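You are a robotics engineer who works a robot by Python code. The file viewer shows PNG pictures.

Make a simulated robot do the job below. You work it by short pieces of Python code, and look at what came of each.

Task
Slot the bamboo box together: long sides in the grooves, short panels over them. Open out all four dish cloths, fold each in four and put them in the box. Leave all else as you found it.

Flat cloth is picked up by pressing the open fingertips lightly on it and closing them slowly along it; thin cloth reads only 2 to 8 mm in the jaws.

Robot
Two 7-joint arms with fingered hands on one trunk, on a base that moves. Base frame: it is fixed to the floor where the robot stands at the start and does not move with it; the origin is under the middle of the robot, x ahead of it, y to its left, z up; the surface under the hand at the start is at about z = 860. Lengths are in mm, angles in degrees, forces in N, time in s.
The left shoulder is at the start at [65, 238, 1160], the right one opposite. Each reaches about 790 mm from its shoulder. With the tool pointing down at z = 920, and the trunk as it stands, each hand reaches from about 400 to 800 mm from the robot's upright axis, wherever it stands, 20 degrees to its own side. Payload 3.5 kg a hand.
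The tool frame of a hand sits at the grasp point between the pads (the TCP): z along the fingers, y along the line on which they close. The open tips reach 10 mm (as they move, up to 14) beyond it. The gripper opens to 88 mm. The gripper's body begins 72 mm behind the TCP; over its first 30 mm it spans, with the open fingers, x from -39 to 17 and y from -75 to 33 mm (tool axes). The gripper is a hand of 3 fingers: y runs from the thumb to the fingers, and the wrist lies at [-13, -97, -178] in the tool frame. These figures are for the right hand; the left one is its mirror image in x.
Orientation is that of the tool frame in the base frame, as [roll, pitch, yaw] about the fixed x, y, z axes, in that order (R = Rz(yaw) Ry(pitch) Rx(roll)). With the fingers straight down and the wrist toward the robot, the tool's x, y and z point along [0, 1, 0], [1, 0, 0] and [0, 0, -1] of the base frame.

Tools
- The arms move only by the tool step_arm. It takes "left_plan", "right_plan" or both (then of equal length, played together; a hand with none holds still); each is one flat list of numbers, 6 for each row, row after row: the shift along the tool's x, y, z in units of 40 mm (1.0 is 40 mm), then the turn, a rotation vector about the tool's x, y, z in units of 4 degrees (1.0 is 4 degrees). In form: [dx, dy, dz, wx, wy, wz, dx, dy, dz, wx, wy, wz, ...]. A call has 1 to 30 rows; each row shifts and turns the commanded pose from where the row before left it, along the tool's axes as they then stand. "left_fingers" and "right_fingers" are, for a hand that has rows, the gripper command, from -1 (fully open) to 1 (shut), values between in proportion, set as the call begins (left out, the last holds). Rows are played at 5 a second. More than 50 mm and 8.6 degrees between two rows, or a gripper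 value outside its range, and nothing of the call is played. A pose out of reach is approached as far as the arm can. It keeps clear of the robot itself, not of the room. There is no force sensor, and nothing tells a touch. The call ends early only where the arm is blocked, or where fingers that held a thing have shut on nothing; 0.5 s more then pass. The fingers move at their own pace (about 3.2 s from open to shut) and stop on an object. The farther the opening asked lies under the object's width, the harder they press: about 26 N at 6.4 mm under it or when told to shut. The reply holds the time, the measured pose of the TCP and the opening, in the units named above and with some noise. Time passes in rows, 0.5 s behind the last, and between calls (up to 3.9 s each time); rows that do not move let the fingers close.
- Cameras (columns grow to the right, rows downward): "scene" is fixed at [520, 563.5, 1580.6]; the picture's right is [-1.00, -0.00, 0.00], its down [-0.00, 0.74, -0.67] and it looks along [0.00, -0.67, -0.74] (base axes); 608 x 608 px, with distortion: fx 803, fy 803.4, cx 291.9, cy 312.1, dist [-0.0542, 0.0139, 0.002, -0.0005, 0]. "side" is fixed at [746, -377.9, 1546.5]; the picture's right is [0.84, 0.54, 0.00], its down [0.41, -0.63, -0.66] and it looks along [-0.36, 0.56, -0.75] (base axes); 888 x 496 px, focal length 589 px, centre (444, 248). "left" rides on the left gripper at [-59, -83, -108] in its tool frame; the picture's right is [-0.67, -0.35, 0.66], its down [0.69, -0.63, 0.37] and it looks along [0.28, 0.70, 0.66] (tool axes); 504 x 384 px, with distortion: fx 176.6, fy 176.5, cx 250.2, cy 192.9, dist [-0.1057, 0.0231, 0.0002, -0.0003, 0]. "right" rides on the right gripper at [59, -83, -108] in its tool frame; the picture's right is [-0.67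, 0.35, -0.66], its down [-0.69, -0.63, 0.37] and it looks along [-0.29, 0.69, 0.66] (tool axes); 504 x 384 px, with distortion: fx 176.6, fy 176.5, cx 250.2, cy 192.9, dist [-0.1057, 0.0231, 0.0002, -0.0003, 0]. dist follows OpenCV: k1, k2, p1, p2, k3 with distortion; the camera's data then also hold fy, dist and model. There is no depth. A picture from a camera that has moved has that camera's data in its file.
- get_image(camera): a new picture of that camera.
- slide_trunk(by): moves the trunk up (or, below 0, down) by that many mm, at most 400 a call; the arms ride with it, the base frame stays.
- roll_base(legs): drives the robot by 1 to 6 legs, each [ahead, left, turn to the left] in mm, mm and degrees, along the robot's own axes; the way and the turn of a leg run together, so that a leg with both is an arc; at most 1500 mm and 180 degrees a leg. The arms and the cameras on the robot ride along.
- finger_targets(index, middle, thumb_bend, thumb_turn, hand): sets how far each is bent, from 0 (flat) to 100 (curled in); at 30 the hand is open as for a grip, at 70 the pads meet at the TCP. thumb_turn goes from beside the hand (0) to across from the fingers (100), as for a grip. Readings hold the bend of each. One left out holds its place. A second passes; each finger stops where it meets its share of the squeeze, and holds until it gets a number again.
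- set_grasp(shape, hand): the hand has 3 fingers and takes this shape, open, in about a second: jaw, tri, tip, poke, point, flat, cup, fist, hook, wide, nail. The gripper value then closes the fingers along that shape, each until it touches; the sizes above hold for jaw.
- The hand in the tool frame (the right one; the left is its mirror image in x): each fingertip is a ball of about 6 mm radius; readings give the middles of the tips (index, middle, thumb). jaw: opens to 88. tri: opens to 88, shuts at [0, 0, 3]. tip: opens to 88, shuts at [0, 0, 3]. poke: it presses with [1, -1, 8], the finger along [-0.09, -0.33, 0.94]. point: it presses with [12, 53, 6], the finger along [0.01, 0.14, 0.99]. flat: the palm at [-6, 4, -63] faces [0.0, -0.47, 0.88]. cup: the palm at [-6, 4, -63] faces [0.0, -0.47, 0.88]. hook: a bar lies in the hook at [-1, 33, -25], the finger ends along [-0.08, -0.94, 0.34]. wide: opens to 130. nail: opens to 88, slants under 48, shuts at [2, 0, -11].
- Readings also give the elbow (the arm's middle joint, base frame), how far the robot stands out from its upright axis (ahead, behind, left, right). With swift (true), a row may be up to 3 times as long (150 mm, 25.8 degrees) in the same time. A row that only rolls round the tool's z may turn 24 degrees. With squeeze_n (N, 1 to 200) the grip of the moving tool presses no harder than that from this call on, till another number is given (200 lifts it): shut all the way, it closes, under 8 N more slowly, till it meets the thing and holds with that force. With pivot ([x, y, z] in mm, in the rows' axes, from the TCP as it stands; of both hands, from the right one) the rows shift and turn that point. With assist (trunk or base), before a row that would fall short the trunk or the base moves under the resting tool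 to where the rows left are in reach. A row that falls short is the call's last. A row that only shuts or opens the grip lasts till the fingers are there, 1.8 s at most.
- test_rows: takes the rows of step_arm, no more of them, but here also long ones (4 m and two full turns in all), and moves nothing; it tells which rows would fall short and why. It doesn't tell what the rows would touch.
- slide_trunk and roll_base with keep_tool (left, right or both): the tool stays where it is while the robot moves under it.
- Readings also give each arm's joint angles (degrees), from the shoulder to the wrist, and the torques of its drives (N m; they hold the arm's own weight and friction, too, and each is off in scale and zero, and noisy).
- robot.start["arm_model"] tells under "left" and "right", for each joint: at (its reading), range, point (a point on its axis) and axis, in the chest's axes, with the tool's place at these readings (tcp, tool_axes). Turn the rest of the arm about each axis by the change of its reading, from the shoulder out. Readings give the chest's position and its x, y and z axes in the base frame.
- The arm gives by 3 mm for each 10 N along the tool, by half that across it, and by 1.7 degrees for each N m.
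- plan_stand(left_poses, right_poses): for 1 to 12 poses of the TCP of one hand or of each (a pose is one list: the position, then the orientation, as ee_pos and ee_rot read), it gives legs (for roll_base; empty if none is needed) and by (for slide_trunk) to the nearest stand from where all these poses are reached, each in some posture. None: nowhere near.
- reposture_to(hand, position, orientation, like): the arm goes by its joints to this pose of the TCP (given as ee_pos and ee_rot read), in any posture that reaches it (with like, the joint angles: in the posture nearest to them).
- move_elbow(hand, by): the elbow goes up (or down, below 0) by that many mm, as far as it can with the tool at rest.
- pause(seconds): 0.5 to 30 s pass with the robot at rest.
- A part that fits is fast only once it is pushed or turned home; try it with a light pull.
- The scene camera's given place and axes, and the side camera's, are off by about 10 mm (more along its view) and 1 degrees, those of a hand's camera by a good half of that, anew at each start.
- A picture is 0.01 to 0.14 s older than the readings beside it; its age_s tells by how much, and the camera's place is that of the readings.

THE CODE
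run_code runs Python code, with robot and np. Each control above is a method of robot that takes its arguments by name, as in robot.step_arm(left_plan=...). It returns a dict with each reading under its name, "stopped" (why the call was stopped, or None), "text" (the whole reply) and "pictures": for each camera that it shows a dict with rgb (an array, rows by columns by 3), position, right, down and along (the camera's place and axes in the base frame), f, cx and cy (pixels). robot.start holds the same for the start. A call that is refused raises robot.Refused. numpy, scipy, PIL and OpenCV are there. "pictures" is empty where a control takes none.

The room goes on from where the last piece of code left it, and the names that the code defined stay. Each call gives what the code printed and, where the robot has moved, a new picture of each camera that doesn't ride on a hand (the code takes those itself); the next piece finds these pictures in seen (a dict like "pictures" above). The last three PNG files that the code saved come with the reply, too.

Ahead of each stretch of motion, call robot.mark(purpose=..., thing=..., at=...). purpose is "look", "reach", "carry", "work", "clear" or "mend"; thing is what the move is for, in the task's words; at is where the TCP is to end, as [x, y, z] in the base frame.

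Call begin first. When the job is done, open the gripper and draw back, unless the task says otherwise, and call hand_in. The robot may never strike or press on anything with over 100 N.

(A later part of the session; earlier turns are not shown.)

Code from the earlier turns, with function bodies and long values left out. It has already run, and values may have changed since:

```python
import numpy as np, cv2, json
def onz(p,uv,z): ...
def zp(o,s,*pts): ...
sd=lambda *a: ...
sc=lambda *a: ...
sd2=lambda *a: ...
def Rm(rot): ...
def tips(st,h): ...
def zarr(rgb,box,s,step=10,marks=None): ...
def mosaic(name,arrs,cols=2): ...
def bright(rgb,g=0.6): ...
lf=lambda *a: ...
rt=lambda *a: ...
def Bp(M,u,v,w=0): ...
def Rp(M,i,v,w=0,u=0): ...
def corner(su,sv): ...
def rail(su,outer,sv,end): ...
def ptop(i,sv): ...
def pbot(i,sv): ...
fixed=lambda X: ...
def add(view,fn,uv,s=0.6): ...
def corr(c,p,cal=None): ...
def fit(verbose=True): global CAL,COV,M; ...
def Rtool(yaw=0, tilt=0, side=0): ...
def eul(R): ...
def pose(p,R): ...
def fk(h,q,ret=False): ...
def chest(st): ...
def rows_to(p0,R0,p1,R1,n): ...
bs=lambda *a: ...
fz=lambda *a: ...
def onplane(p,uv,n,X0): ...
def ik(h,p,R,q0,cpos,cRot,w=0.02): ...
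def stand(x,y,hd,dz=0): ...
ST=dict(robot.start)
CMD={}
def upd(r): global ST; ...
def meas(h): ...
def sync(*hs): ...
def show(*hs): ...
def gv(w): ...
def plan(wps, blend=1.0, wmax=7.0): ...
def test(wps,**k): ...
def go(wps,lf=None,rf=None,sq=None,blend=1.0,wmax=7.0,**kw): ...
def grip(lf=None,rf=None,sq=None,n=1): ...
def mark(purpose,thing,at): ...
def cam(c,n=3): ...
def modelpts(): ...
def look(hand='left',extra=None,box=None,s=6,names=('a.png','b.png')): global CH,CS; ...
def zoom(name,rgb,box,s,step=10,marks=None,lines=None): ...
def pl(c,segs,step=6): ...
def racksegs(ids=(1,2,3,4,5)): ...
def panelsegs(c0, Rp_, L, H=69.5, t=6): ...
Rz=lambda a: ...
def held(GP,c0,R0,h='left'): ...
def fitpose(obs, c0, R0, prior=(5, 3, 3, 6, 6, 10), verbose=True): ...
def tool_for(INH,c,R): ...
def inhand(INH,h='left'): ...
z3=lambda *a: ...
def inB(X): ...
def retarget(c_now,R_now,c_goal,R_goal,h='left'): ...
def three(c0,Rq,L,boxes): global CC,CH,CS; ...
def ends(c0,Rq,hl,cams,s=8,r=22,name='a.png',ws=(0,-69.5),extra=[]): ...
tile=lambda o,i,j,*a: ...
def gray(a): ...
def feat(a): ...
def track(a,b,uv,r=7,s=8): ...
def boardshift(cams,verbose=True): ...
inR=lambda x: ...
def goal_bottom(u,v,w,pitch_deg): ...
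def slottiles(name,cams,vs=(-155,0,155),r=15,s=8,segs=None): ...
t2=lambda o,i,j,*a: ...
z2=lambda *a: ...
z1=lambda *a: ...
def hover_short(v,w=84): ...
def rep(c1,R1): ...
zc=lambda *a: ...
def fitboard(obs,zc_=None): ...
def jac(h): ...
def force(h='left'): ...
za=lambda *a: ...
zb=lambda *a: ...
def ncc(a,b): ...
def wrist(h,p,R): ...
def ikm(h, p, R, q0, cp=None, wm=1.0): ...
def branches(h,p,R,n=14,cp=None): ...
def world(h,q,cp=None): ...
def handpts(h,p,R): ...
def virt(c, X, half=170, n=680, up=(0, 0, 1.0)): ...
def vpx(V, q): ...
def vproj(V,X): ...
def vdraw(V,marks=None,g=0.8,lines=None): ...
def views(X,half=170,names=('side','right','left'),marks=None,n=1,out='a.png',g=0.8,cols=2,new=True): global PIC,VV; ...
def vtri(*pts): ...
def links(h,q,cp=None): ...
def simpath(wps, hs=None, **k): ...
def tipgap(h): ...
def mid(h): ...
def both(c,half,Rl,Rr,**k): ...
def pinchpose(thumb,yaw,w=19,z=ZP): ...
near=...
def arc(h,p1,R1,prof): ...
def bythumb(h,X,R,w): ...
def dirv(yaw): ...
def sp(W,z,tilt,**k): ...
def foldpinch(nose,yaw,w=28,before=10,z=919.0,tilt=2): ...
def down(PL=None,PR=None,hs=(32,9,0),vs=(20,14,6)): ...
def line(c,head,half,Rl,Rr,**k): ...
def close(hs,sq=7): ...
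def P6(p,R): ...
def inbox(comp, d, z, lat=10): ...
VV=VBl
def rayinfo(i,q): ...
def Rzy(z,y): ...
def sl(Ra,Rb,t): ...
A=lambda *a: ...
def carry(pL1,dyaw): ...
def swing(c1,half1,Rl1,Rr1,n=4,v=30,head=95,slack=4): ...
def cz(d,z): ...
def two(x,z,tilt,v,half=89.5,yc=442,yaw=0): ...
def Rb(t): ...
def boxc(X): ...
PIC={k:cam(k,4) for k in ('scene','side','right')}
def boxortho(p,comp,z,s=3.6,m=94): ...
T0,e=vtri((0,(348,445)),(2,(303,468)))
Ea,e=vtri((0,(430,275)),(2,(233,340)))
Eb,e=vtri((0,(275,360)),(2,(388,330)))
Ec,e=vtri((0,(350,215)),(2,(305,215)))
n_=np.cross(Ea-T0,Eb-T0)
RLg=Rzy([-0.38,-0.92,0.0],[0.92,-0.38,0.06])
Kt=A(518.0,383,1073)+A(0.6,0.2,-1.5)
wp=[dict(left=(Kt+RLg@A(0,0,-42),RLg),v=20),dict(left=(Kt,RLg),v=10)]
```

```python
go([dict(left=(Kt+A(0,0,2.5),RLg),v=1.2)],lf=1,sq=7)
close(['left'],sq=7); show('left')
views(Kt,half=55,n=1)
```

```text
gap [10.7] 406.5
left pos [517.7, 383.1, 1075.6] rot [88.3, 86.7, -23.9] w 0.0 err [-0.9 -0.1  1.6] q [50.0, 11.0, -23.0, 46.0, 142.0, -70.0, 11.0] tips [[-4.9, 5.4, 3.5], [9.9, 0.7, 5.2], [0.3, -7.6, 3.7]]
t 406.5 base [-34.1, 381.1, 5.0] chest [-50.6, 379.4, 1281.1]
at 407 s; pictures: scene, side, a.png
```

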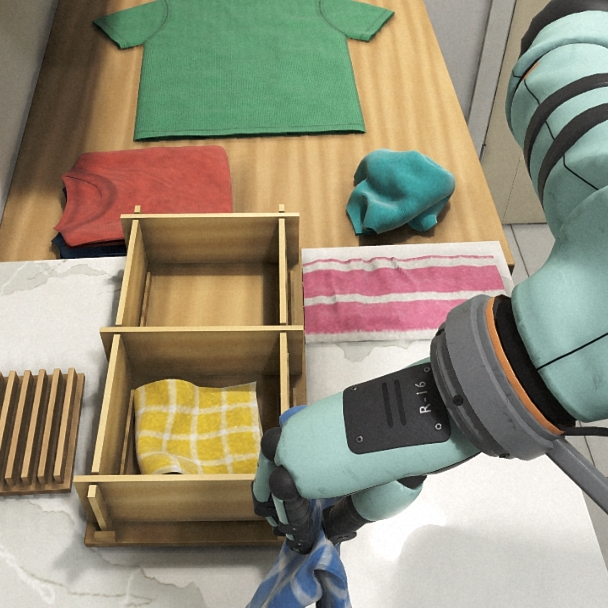

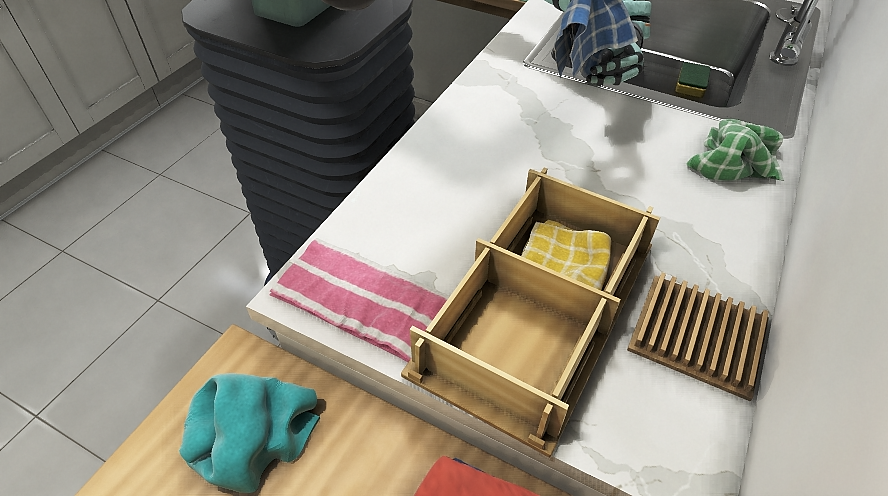

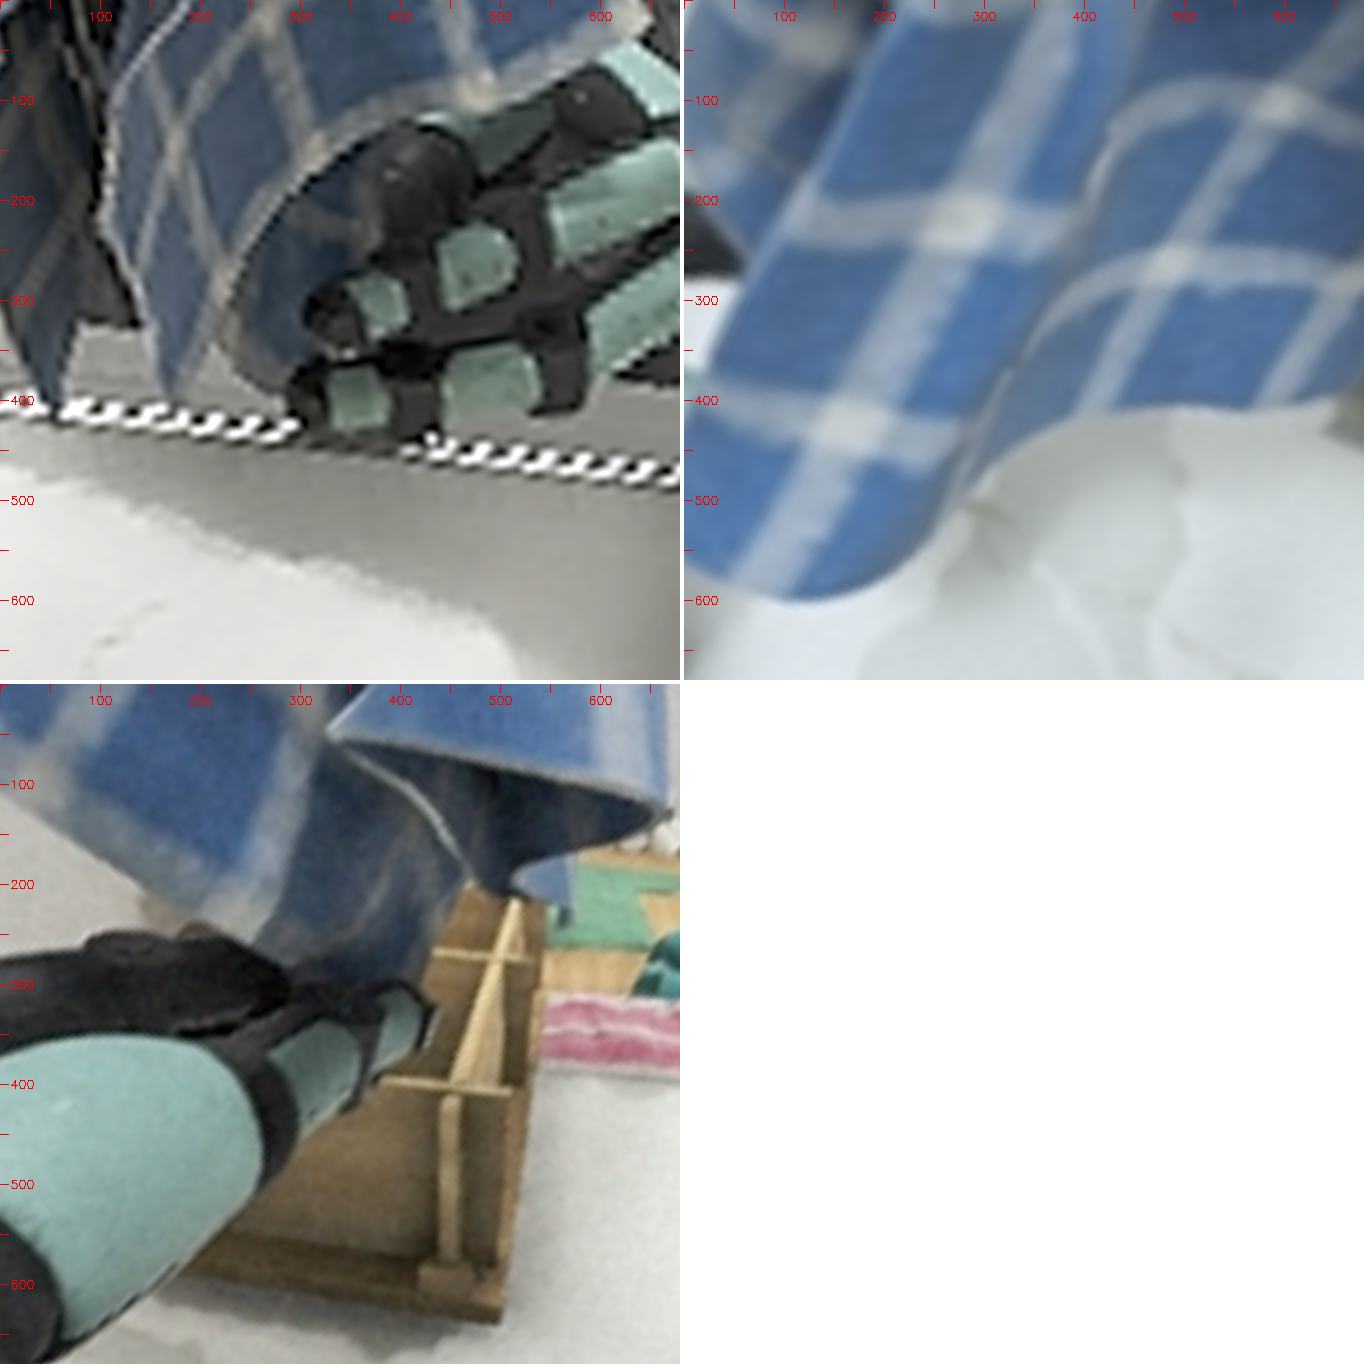

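```python
RL1=Rtool(5,10); RRw=Rtool(8,0,88); RR0=CMD['right'][1]; RL0=CMD['left'][1]
w1=[dict(left=(A(508,438,1098),sl(RL0,RL1,.12)),right=(A(502,348,1182),sl(RR0,RRw,.2)),v=22),
    dict(left=(A(498,460,1160),sl(RL0,RL1,.42)),right=(A(498,340,1142),sl(RR0,RRw,.42)),v=22)]
w2=[dict(left=(A(494,452,1205),sl(RL0,RL1,.7)),right=(A(498,325,1122),sl(RR0,RRw,.58)),v=12),
    dict(left=(A(490,430,1266),RL1),right=(A(505,265,1090),RRw),v=20)]
if test(w1+w2):
    simpath(w1+w2); mark('work','blue dish cloth (open out)',(490,430,1266))
    go(w1); print(tipgap('left'),tipgap('right'))
    go(w2,rf=gv(24)); print(tipgap('left'),tipgap('right')); show()
```

```text
18 rows: every row is in reach
left lowest elbow [ 202.  711. 1102.] min wrist z 1066.0 max err 0.0 end q [  97.   36.  -62.   95.   92. -112.  113.]
right lowest elbow [ 155.   15. 1047.] min wrist z 1083.0 max err 0.0 end q [ 22.  31.  -7.  86. 124. -55.  32.]
9.4 11.6
9.4 36.9
left pos [489.5, 428.0, 1268.3] rot [169.9, 0.0, 95.0] w 0.0 err [-0.5 -2.   2.3] q [102.0, 38.0, -68.0, 96.0, 94.0, -107.0, 113.0] tips [[-4.9, 5.8, 3.0], [8.8, -0.2, 4.2], [0.1, -6.6, 3.5]]
right pos [504.6, 263.9, 1091.4] rot [-177.0, -88.1, 94.8] w 24.0 err [-0.4 -1.1  1.4] q [22.0, 36.0, -13.0, 87.0, 130.0, -48.0, 27.0] tips [[5.1, 18.0, 3.1], [-9.9, 17.5, 2.9], [-0.6, -19.1, 2.6]]
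t 412.6 base [-34.1, 381.1, 5.0] chest [-51.2, 378.1, 1281.0]
at 413 s; pictures: scene, side
```

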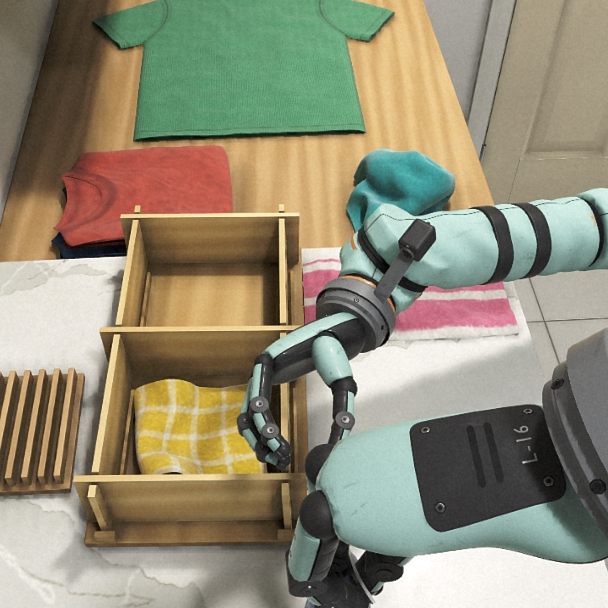

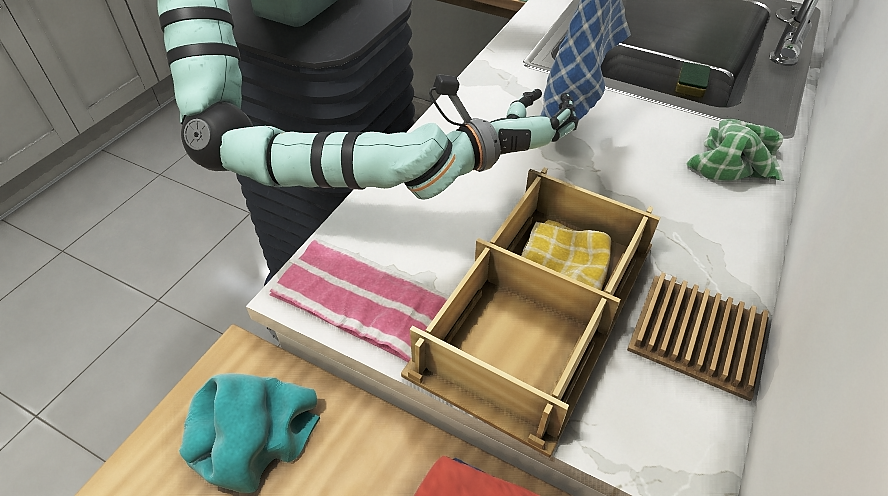

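```python
views(A(495,420,1095),half=150,n=1)
```

```text
at 416 s; pictures: a.png
```

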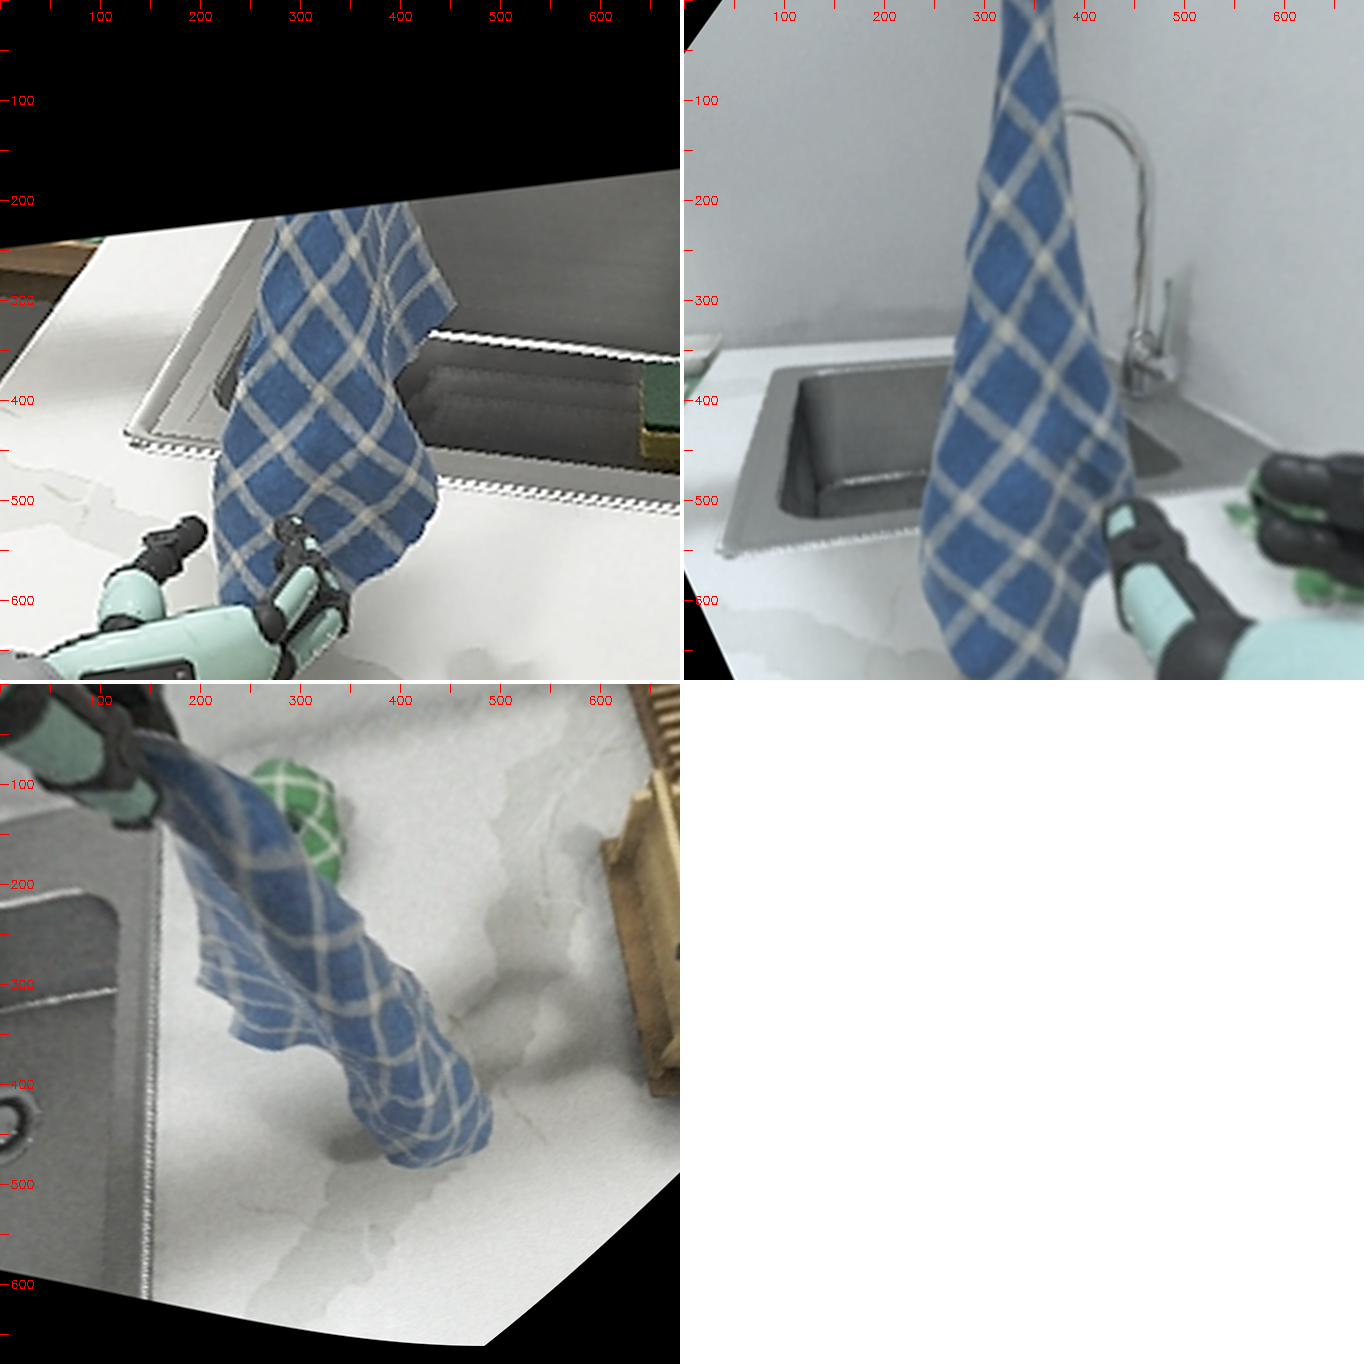

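```python
print(vtri((0,(457,305)),(2,(197,297))),vtri((0,(457,305)),(2,(230,350))))
for q in ((230,350),(197,297),(265,365)):
    p,uv=vpx(VV[2],q); print(q,[onz(p,np.array(uv),z).round().tolist() for z in (1050,1070,1090)])
views(A(500,470,1085),half=80,n=1)
```

```text
(array([ 529.1,  496.5, 1079.8]), [[0.2, -0.1], [0.2, 0.1]]) (array([ 516.9,  490. , 1072.3]), [[-9.9, 4.0], [-8.1, -5.4]])
(230, 350) [[511.0, 489.0, 1050.0], [503.0, 481.0, 1070.0], [496.0, 473.0, 1090.0]]
(197, 297) [[544.0, 511.0, 1050.0], [534.0, 501.0, 1070.0], [525.0, 492.0, 1090.0]]
(265, 365) [[501.0, 470.0, 1050.0], [494.0, 463.0, 1070.0], [487.0, 456.0, 1090.0]]
at 416 s; pictures: a.png
```

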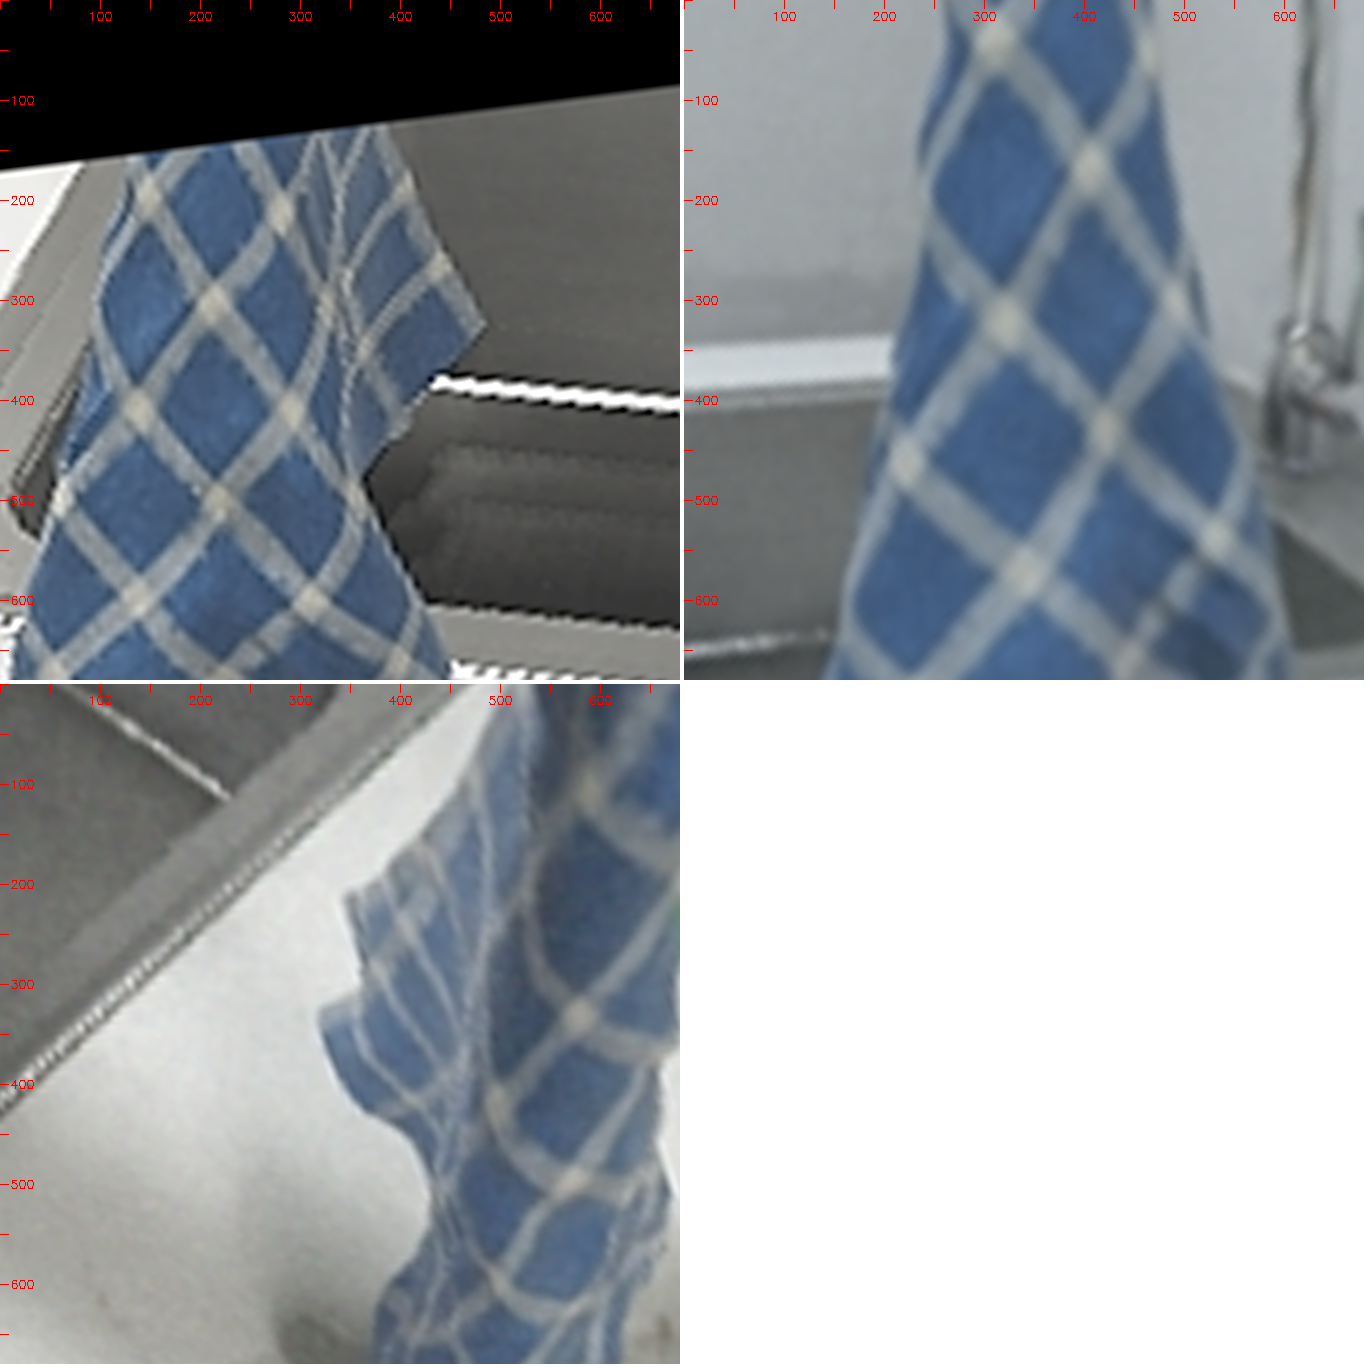

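```python
T0,e=vtri((0,(486,325)),(2,(345,212))); print('tip',T0,e)
Ea,e=vtri((0,(447,258)),(2,(378,185))); print('up edge',Ea,e)
Eb,e=vtri((0,(402,430)),(2,(365,290))); print('low edge',Eb,e)
Ec,e=vtri((0,(365,350)),(2,(405,245))); print('cross',Ec,e)
n_=np.cross(Ea-T0,Eb-T0); n_/=np.linalg.norm(n_); print(n_, np.degrees(np.arctan2(*(T0-Eb)[1::-1])),np.degrees(np.arctan2(*(T0-Ec)[1::-1])))
pL0=meas('left')[0]
for pL1,dy in ((A(420,450,1266),-95),(A(440,460,1266),-110)):
    f,Q=carry(pL1,dy); o=Q@(T0-Ec); hd=np.degrees(np.arctan2(o[1],o[0])); Rr2=Rtool(hd+90,0,88); Kr2=f(T0)+A(0,0,10); print(f(T0).round(),hd)
    wp=[dict(left=(pL1,Q@CMD['left'][1]),right=(Kr2+Rr2@A(0,0,-70),Rr2),v=20),dict(right=(Kr2,Rr2),v=10)]
    test(wp); simpath(wp)
```

```text
tip [ 528.7  497.3 1079.6] [[0.1, -0.1], [0.1, 0.1]]
up edge [ 524.6  482.9 1105.7] [[1.7, -1.0], [1.6, 0.8]]
low edge [ 517.8  480.4 1062.2] [[3.9, -1.9], [3.4, 1.9]]
cross [ 515.7  466.6 1093.6] [[6.6, -3.6], [6.2, 3.2]]
[ 0.88362759 -0.45459583 -0.11200409] 57.17918105252397 67.04963698987322
[ 486.  405. 1077.] -27.95036301012679
22 rows: right hand would fall short: row 10, 11, 12, 13, 14 (row 10: the arm is stretched; short by 6.0 mm and 3.0 degrees; the last pose is in reach with the trunk moved by -150.0 mm; with assist the robot looks for a place from which the rows are in reach)
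left lowest elbow [ 256.  750. 1279.] min wrist z 1424.0 max err 0.0 end q [ 77.  40. -36.  86. 139. -99.  -2.]
right lowest elbow [ 166.   -2. 1063.] min wrist z 1083.0 max err 50.6 end q [  68.   11.  -23.   11.  163. -121.   24.]
[ 492.  399. 1077.] -42.95036301012678
24 rows: right hand would fall short: row 15, 16 (row 15: the arm is stretched; short by 7.0 mm and 3.0 degrees; another posture of the arm reaches the last pose; with assist the robot looks for a place from which the rows are in reach)
left lowest elbow [ 258.  746. 1283.] min wrist z 1424.0 max err 0.0 end q [  82.   34.  -37.   68.  153. -116.  -15.]
right lowest elbow [ 164.   -3. 1063.] min wrist z 1081.0 max err 16.2 end q [ 55.  18. -26.  37. 157. -97.  22.]
at 416 s; pictures: scene, side
```

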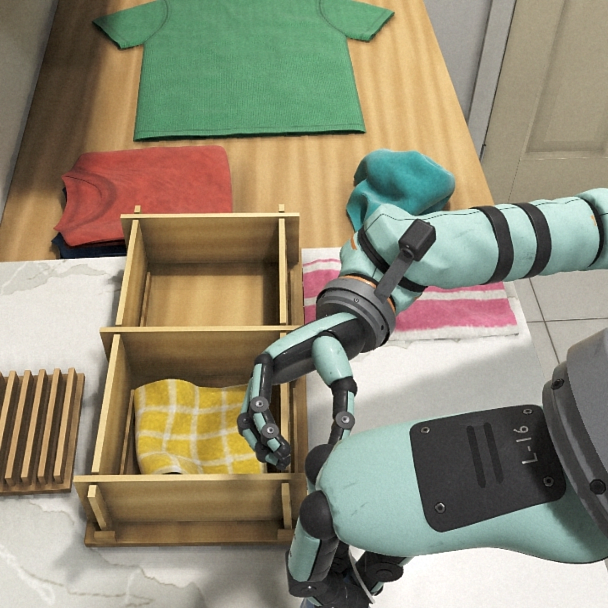

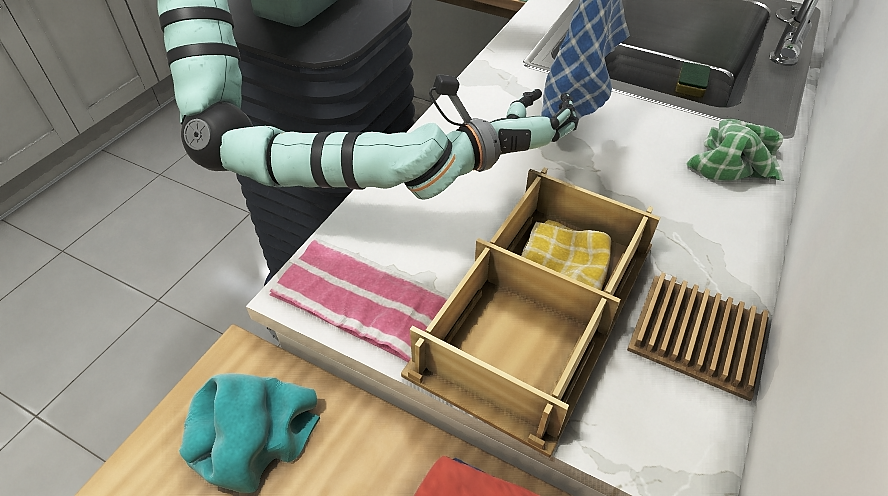

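```python
pL1,dy=A(415,458,1266),-115
f,Q=carry(pL1,dy); Rr2=Rtool(32,0,88)
Pp=f(T0+0.42*(Ea-T0)+0.36*(Eb-T0)); Kr2=Pp-2*Rr2[:,2]; print(Kr2)
wp=[dict(left=(pL1,Q@CMD['left'][1]),right=(Kr2+Rr2@A(0,0,-60),Rr2),v=14,w=5.5)]
if test(wp+[dict(right=(Kr2,Rr2),v=10)]):
    simpath(wp); mark('reach','blue dish cloth second corner',Kr2); go(wp); show(); print(tipgap('left'))
```

```text
[ 453.69046332  401.73444475 1082.06779899]
28 rows: every row is in reach
left lowest elbow [ 255.  752. 1282.] min wrist z 1424.0 max err 0.0 end q [  81.   36.  -38.   74.  157. -116.  -15.]
right lowest elbow [ 161.   -5. 1062.] min wrist z 1078.0 max err 0.0 end q [ 38.  27. -21.  67. 144. -74.  25.]
left pos [413.9, 457.1, 1267.8] rot [170.1, 0.1, -19.7] w 0.0 err [-1.1 -0.9  1.8] q [82.0, 37.0, -41.0, 75.0, 157.0, -113.0, -16.0] tips [[-4.9, 4.0, 4.1], [8.8, -0.2, 4.2], [0.4, -4.0, 3.8]]
right pos [485.4, 350.7, 1086.0] rot [-174.5, -87.9, 116.3] w 24.0 err [-0.1 -0.2  1.8] q [37.0, 28.0, -21.0, 69.0, 143.0, -73.0, 26.0] tips [[5.1, 18.0, 3.1], [-9.9, 17.5, 2.9], [-0.6, -19.1, 2.6]]
t 420.9 base [-34.1, 381.1, 5.0] chest [-50.8, 379.1, 1281.1]
5.9
at 421 s; pictures: scene, side
```

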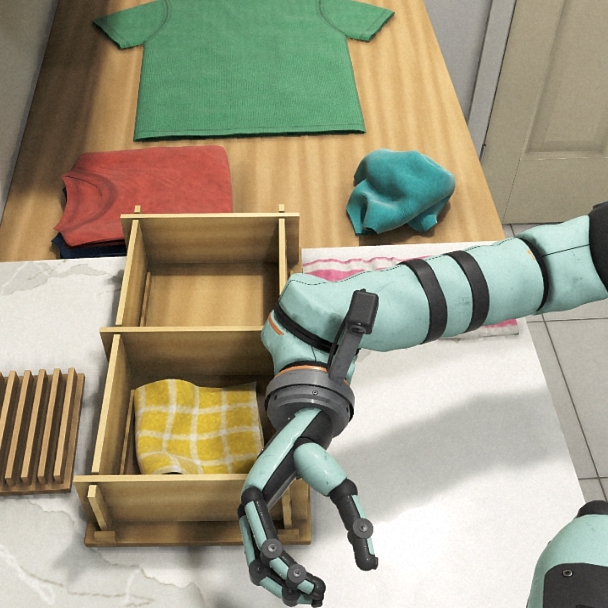

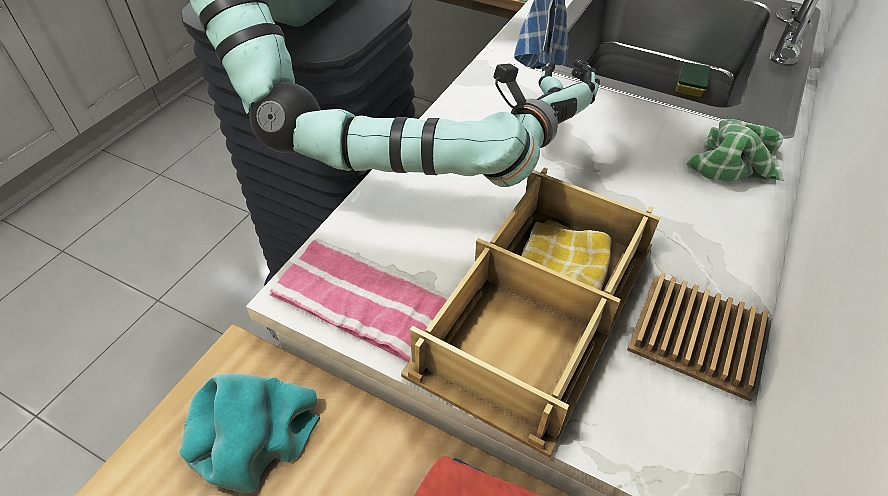

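```python
views(Kr2,half=70,n=1,marks=[f(T0),f(Ea),f(Eb)])
```

```text
at 424 s; pictures: a.png
```

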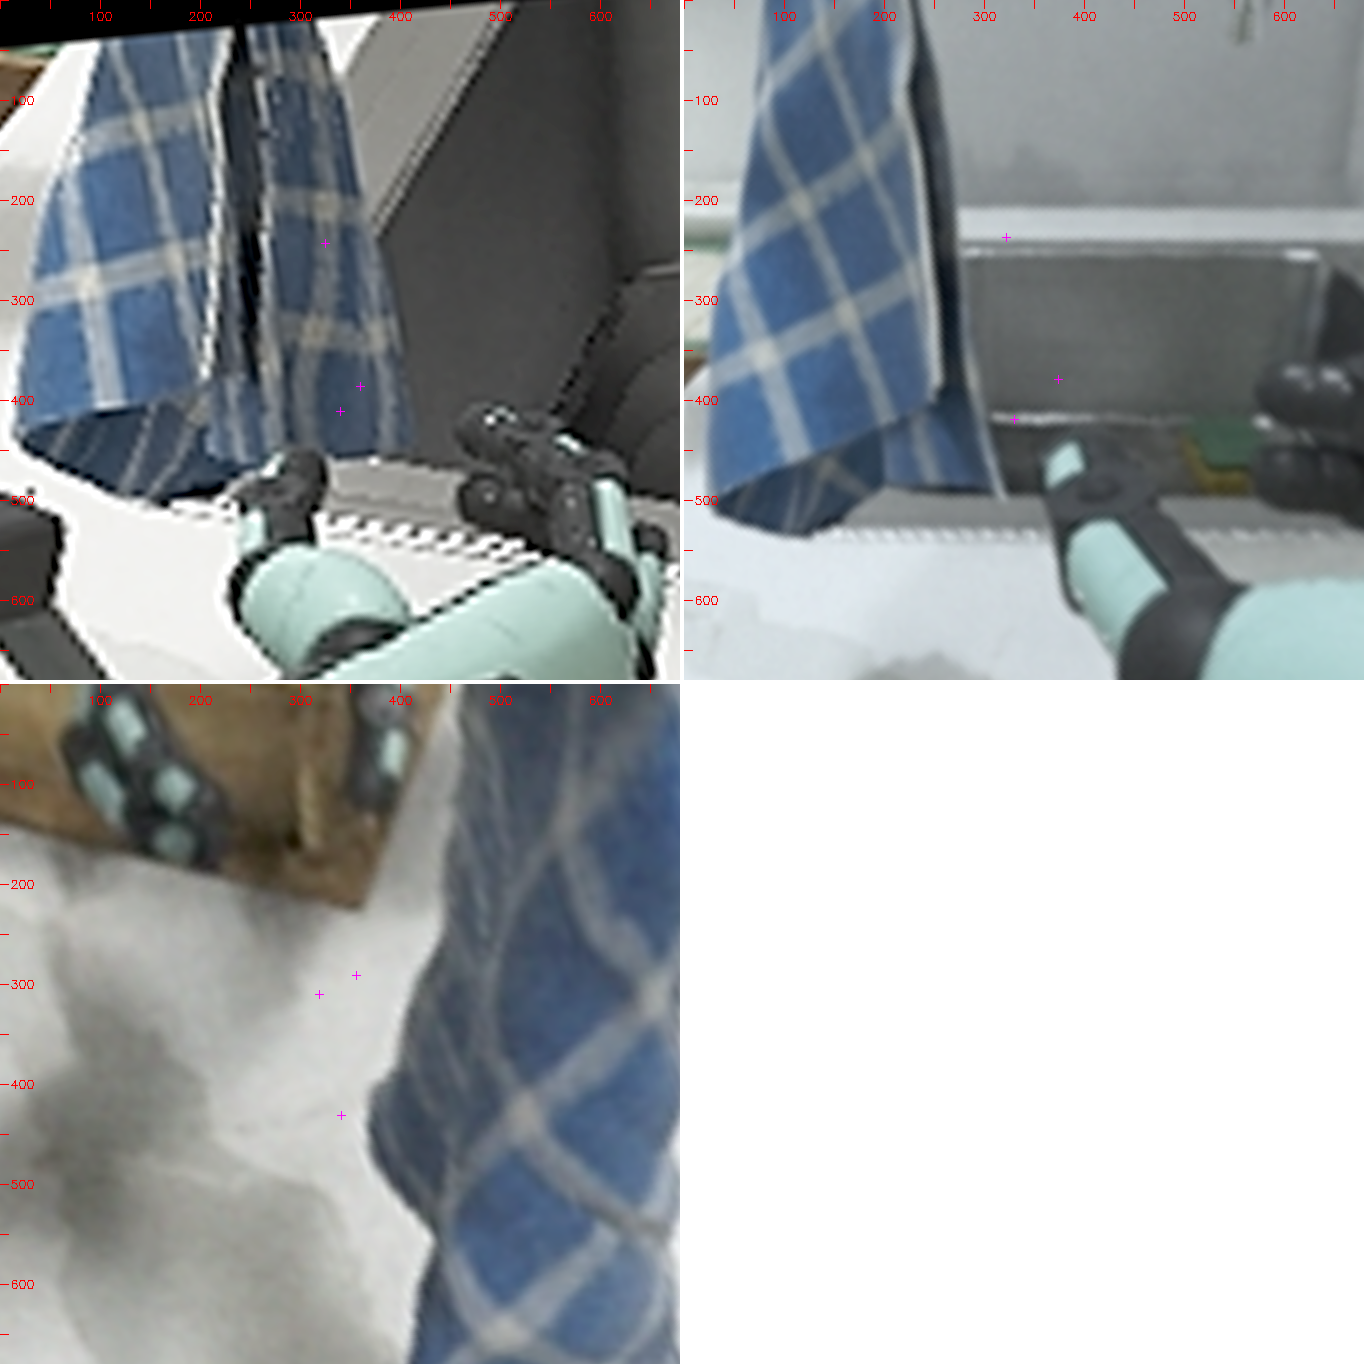

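```python
views(A(425,430,1120),half=170,n=2,out='b.png')
near(out='c.png')
views(A(435,410,1080),half=60,n=3)
```

```text
at 424 s; pictures: b.png, c.png, a.png
```

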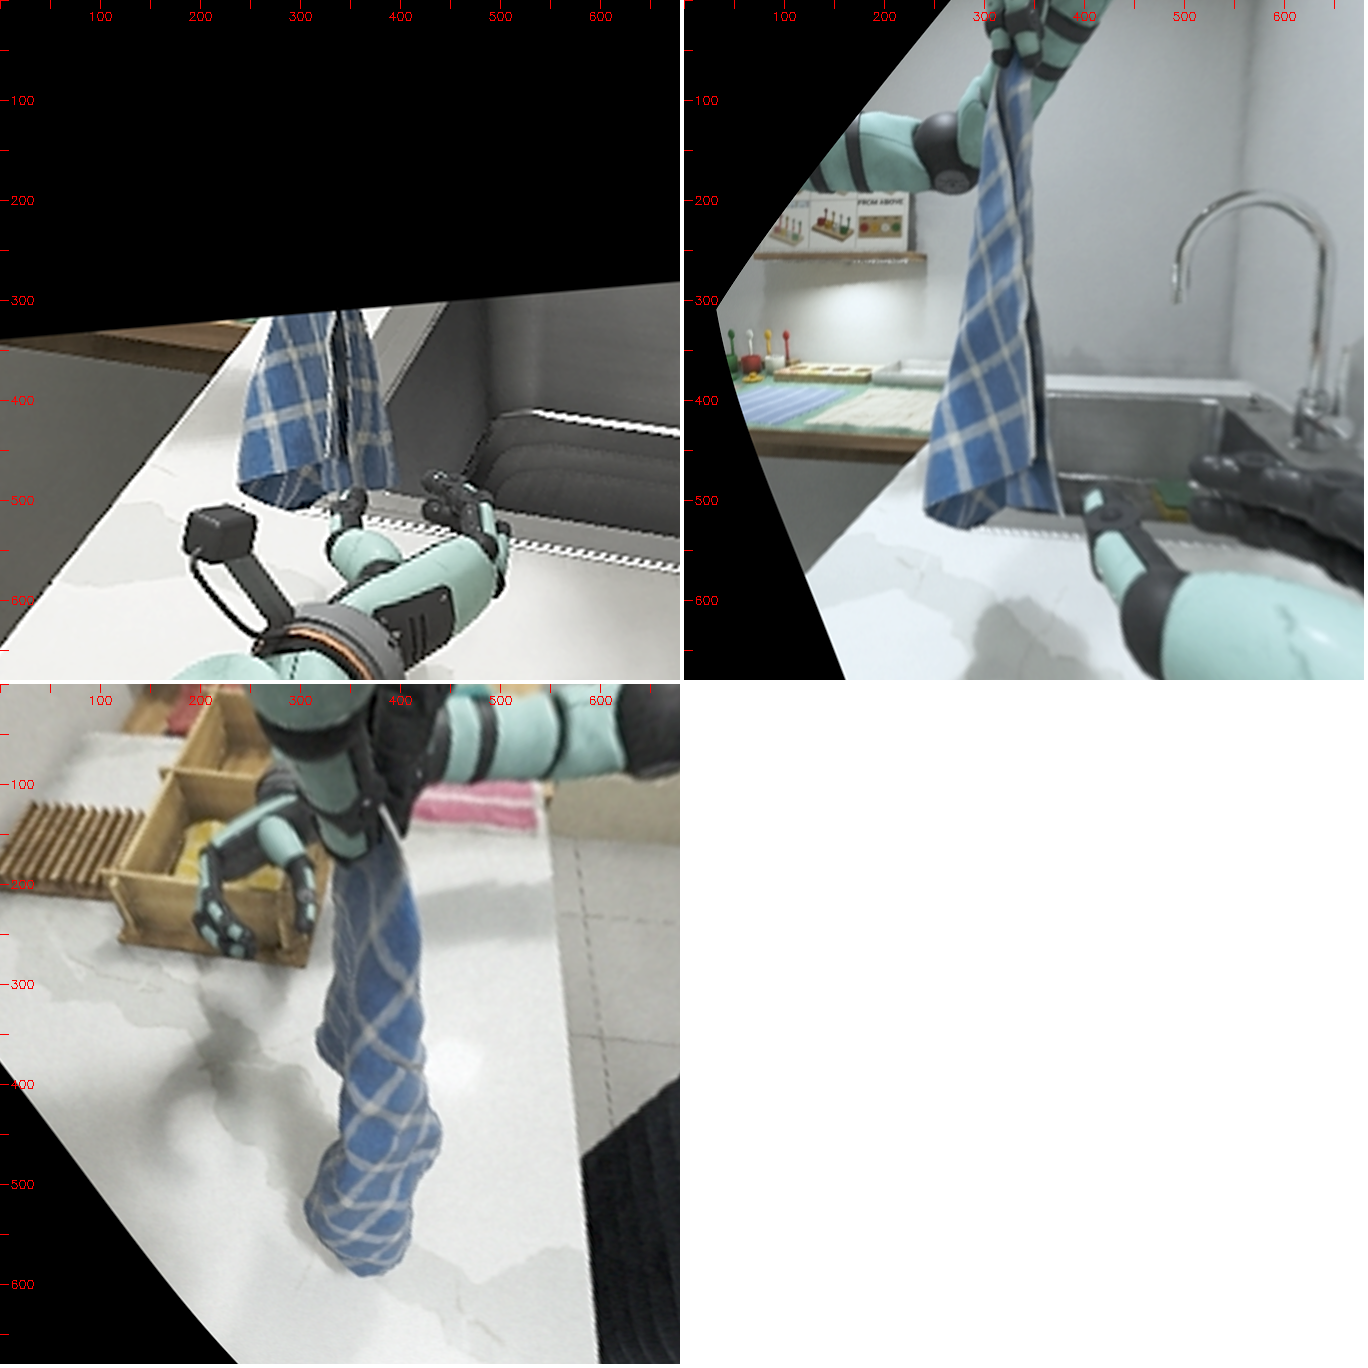

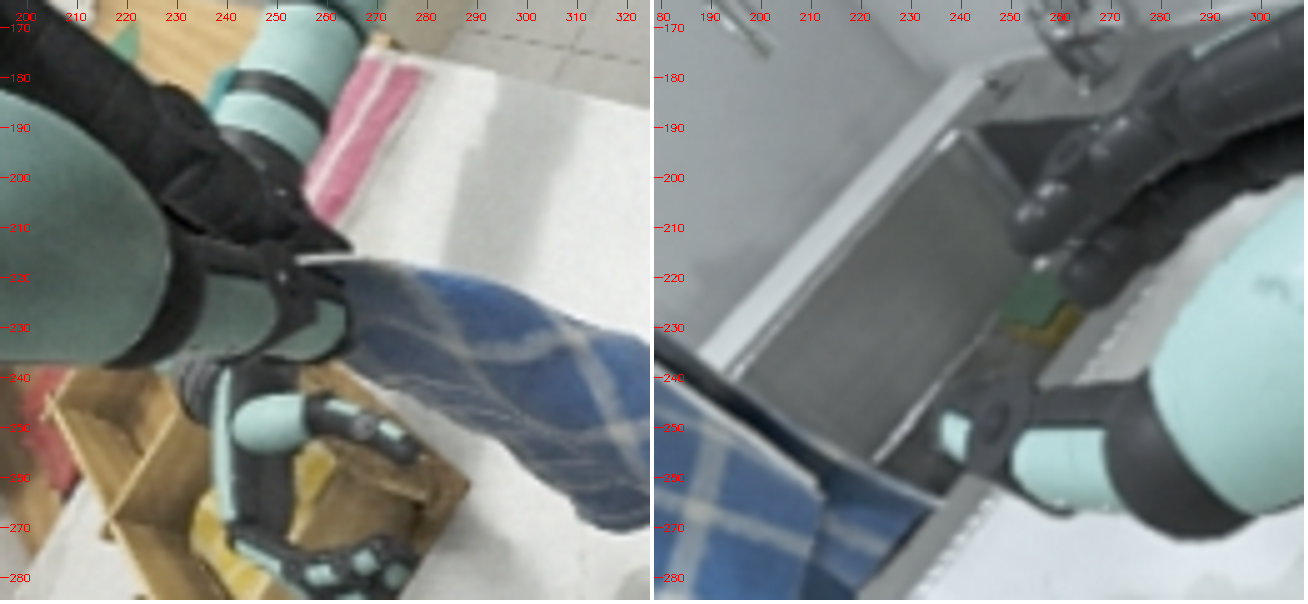

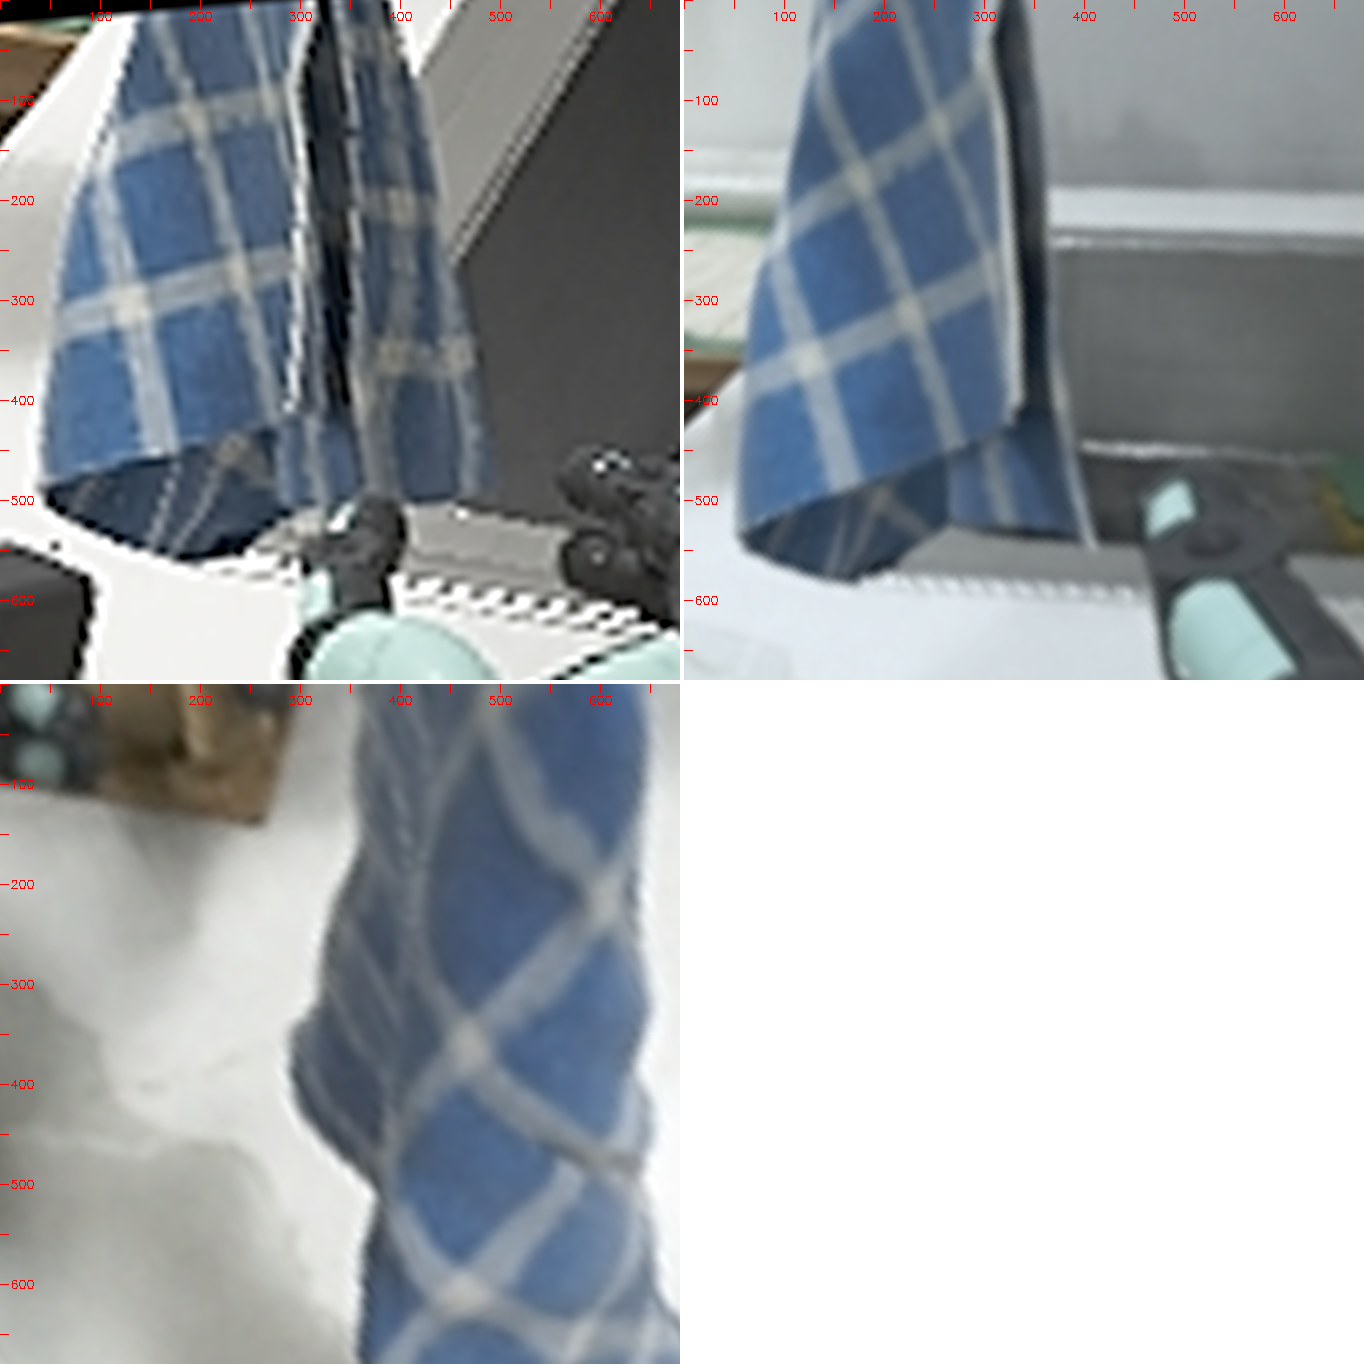

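```python
T0,e=vtri((0,(375,512)),(1,(412,547))); print('B tip',T0,e)
TA,e=vtri((0,(295,412)),(1,(335,412))); print('A tip',TA,e)
Ub,e=vtri((0,(365,355)),(1,(372,375))); print('B up',Ub,e)
Lb,e=vtri((0,(497,498)),(2,(292,380))); print('B outer',Lb,e)
print(vtri((0,(470,503)),(2,(297,340))), vtri((0,(325,505)),(1,(325,528))), vtri((0,(280,505)),(1,(265,525))))
for k in PIC: print(k,PIC[k]['position'].round(), np.degrees(np.arctan2(*(T0-PIC[k]['position'])[1::-1])).round())
print(np.linalg.norm(T0-meas('left')[0]))
```

```text
B tip [ 451.2  385.3 1058.1] [[-0.4, 2.3], [-2.8, -1.8]]
A tip [ 439.   380.6 1080.4] [[0.3, 0.9], [-1.5, -0.1]]
B up [ 438.8  415.  1073.3] [[0.5, 1.2], [-1.7, -0.0]]
B outer [ 454.9  408.7 1053.1] [[-6.4, -1.0], [-1.6, 5.5]]
(array([ 454.2,  401.1, 1056.1]), [[-5.4, -0.8], [-1.3, 4.6]]) (array([ 431.3,  412.5, 1042.3]), [[-0.0, 1.0], [-1.1, -0.5]]) (array([ 414.7,  431.5, 1029.5]), [[0.0, 0.2], [-0.2, -0.1]])
side [ 743. -374. 1547.] 111.0
right [ 471.  220. 1151.] 97.0
left [ 396.  569. 1358.] -73.0
224.76792475796012
at 424 s; pictures: none, as the robot has not moved
```

```python
obs1=[vpx(VV[1],(412,547))]; obsA=[vpx(VV[1],(335,412))]; VV1=VV
Rr2=Rtool(-2,0,88)
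wp=[dict(right=(A(448,338,1070),Rr2),v=14,w=5)]
if test(wp):
    simpath(wp); go(wp); show('right')
    views(A(445,390,1070),half=60,n=3,marks=[T0,TA])
```

```text
8 rows: every row is in reach
right lowest elbow [  99.   22. 1018.] min wrist z 1063.0 max err 0.0 end q [ 11.  28. -19. 106.  87. -28.  48.]
right pos [447.9, 336.7, 1071.7] rot [176.9, -88.1, 91.0] w 24.0 err [-0.1 -1.3  1.7] q [14.0, 37.0, -27.0, 107.0, 86.0, -16.0, 51.0] tips [[5.1, 18.0, 3.1], [-9.9, 17.5, 2.9], [-0.6, -19.1, 2.6]]
t 426.1 base [-34.1, 381.1, 5.0] chest [-51.3, 379.0, 1280.7]
at 426 s; pictures: scene, side, a.png
```

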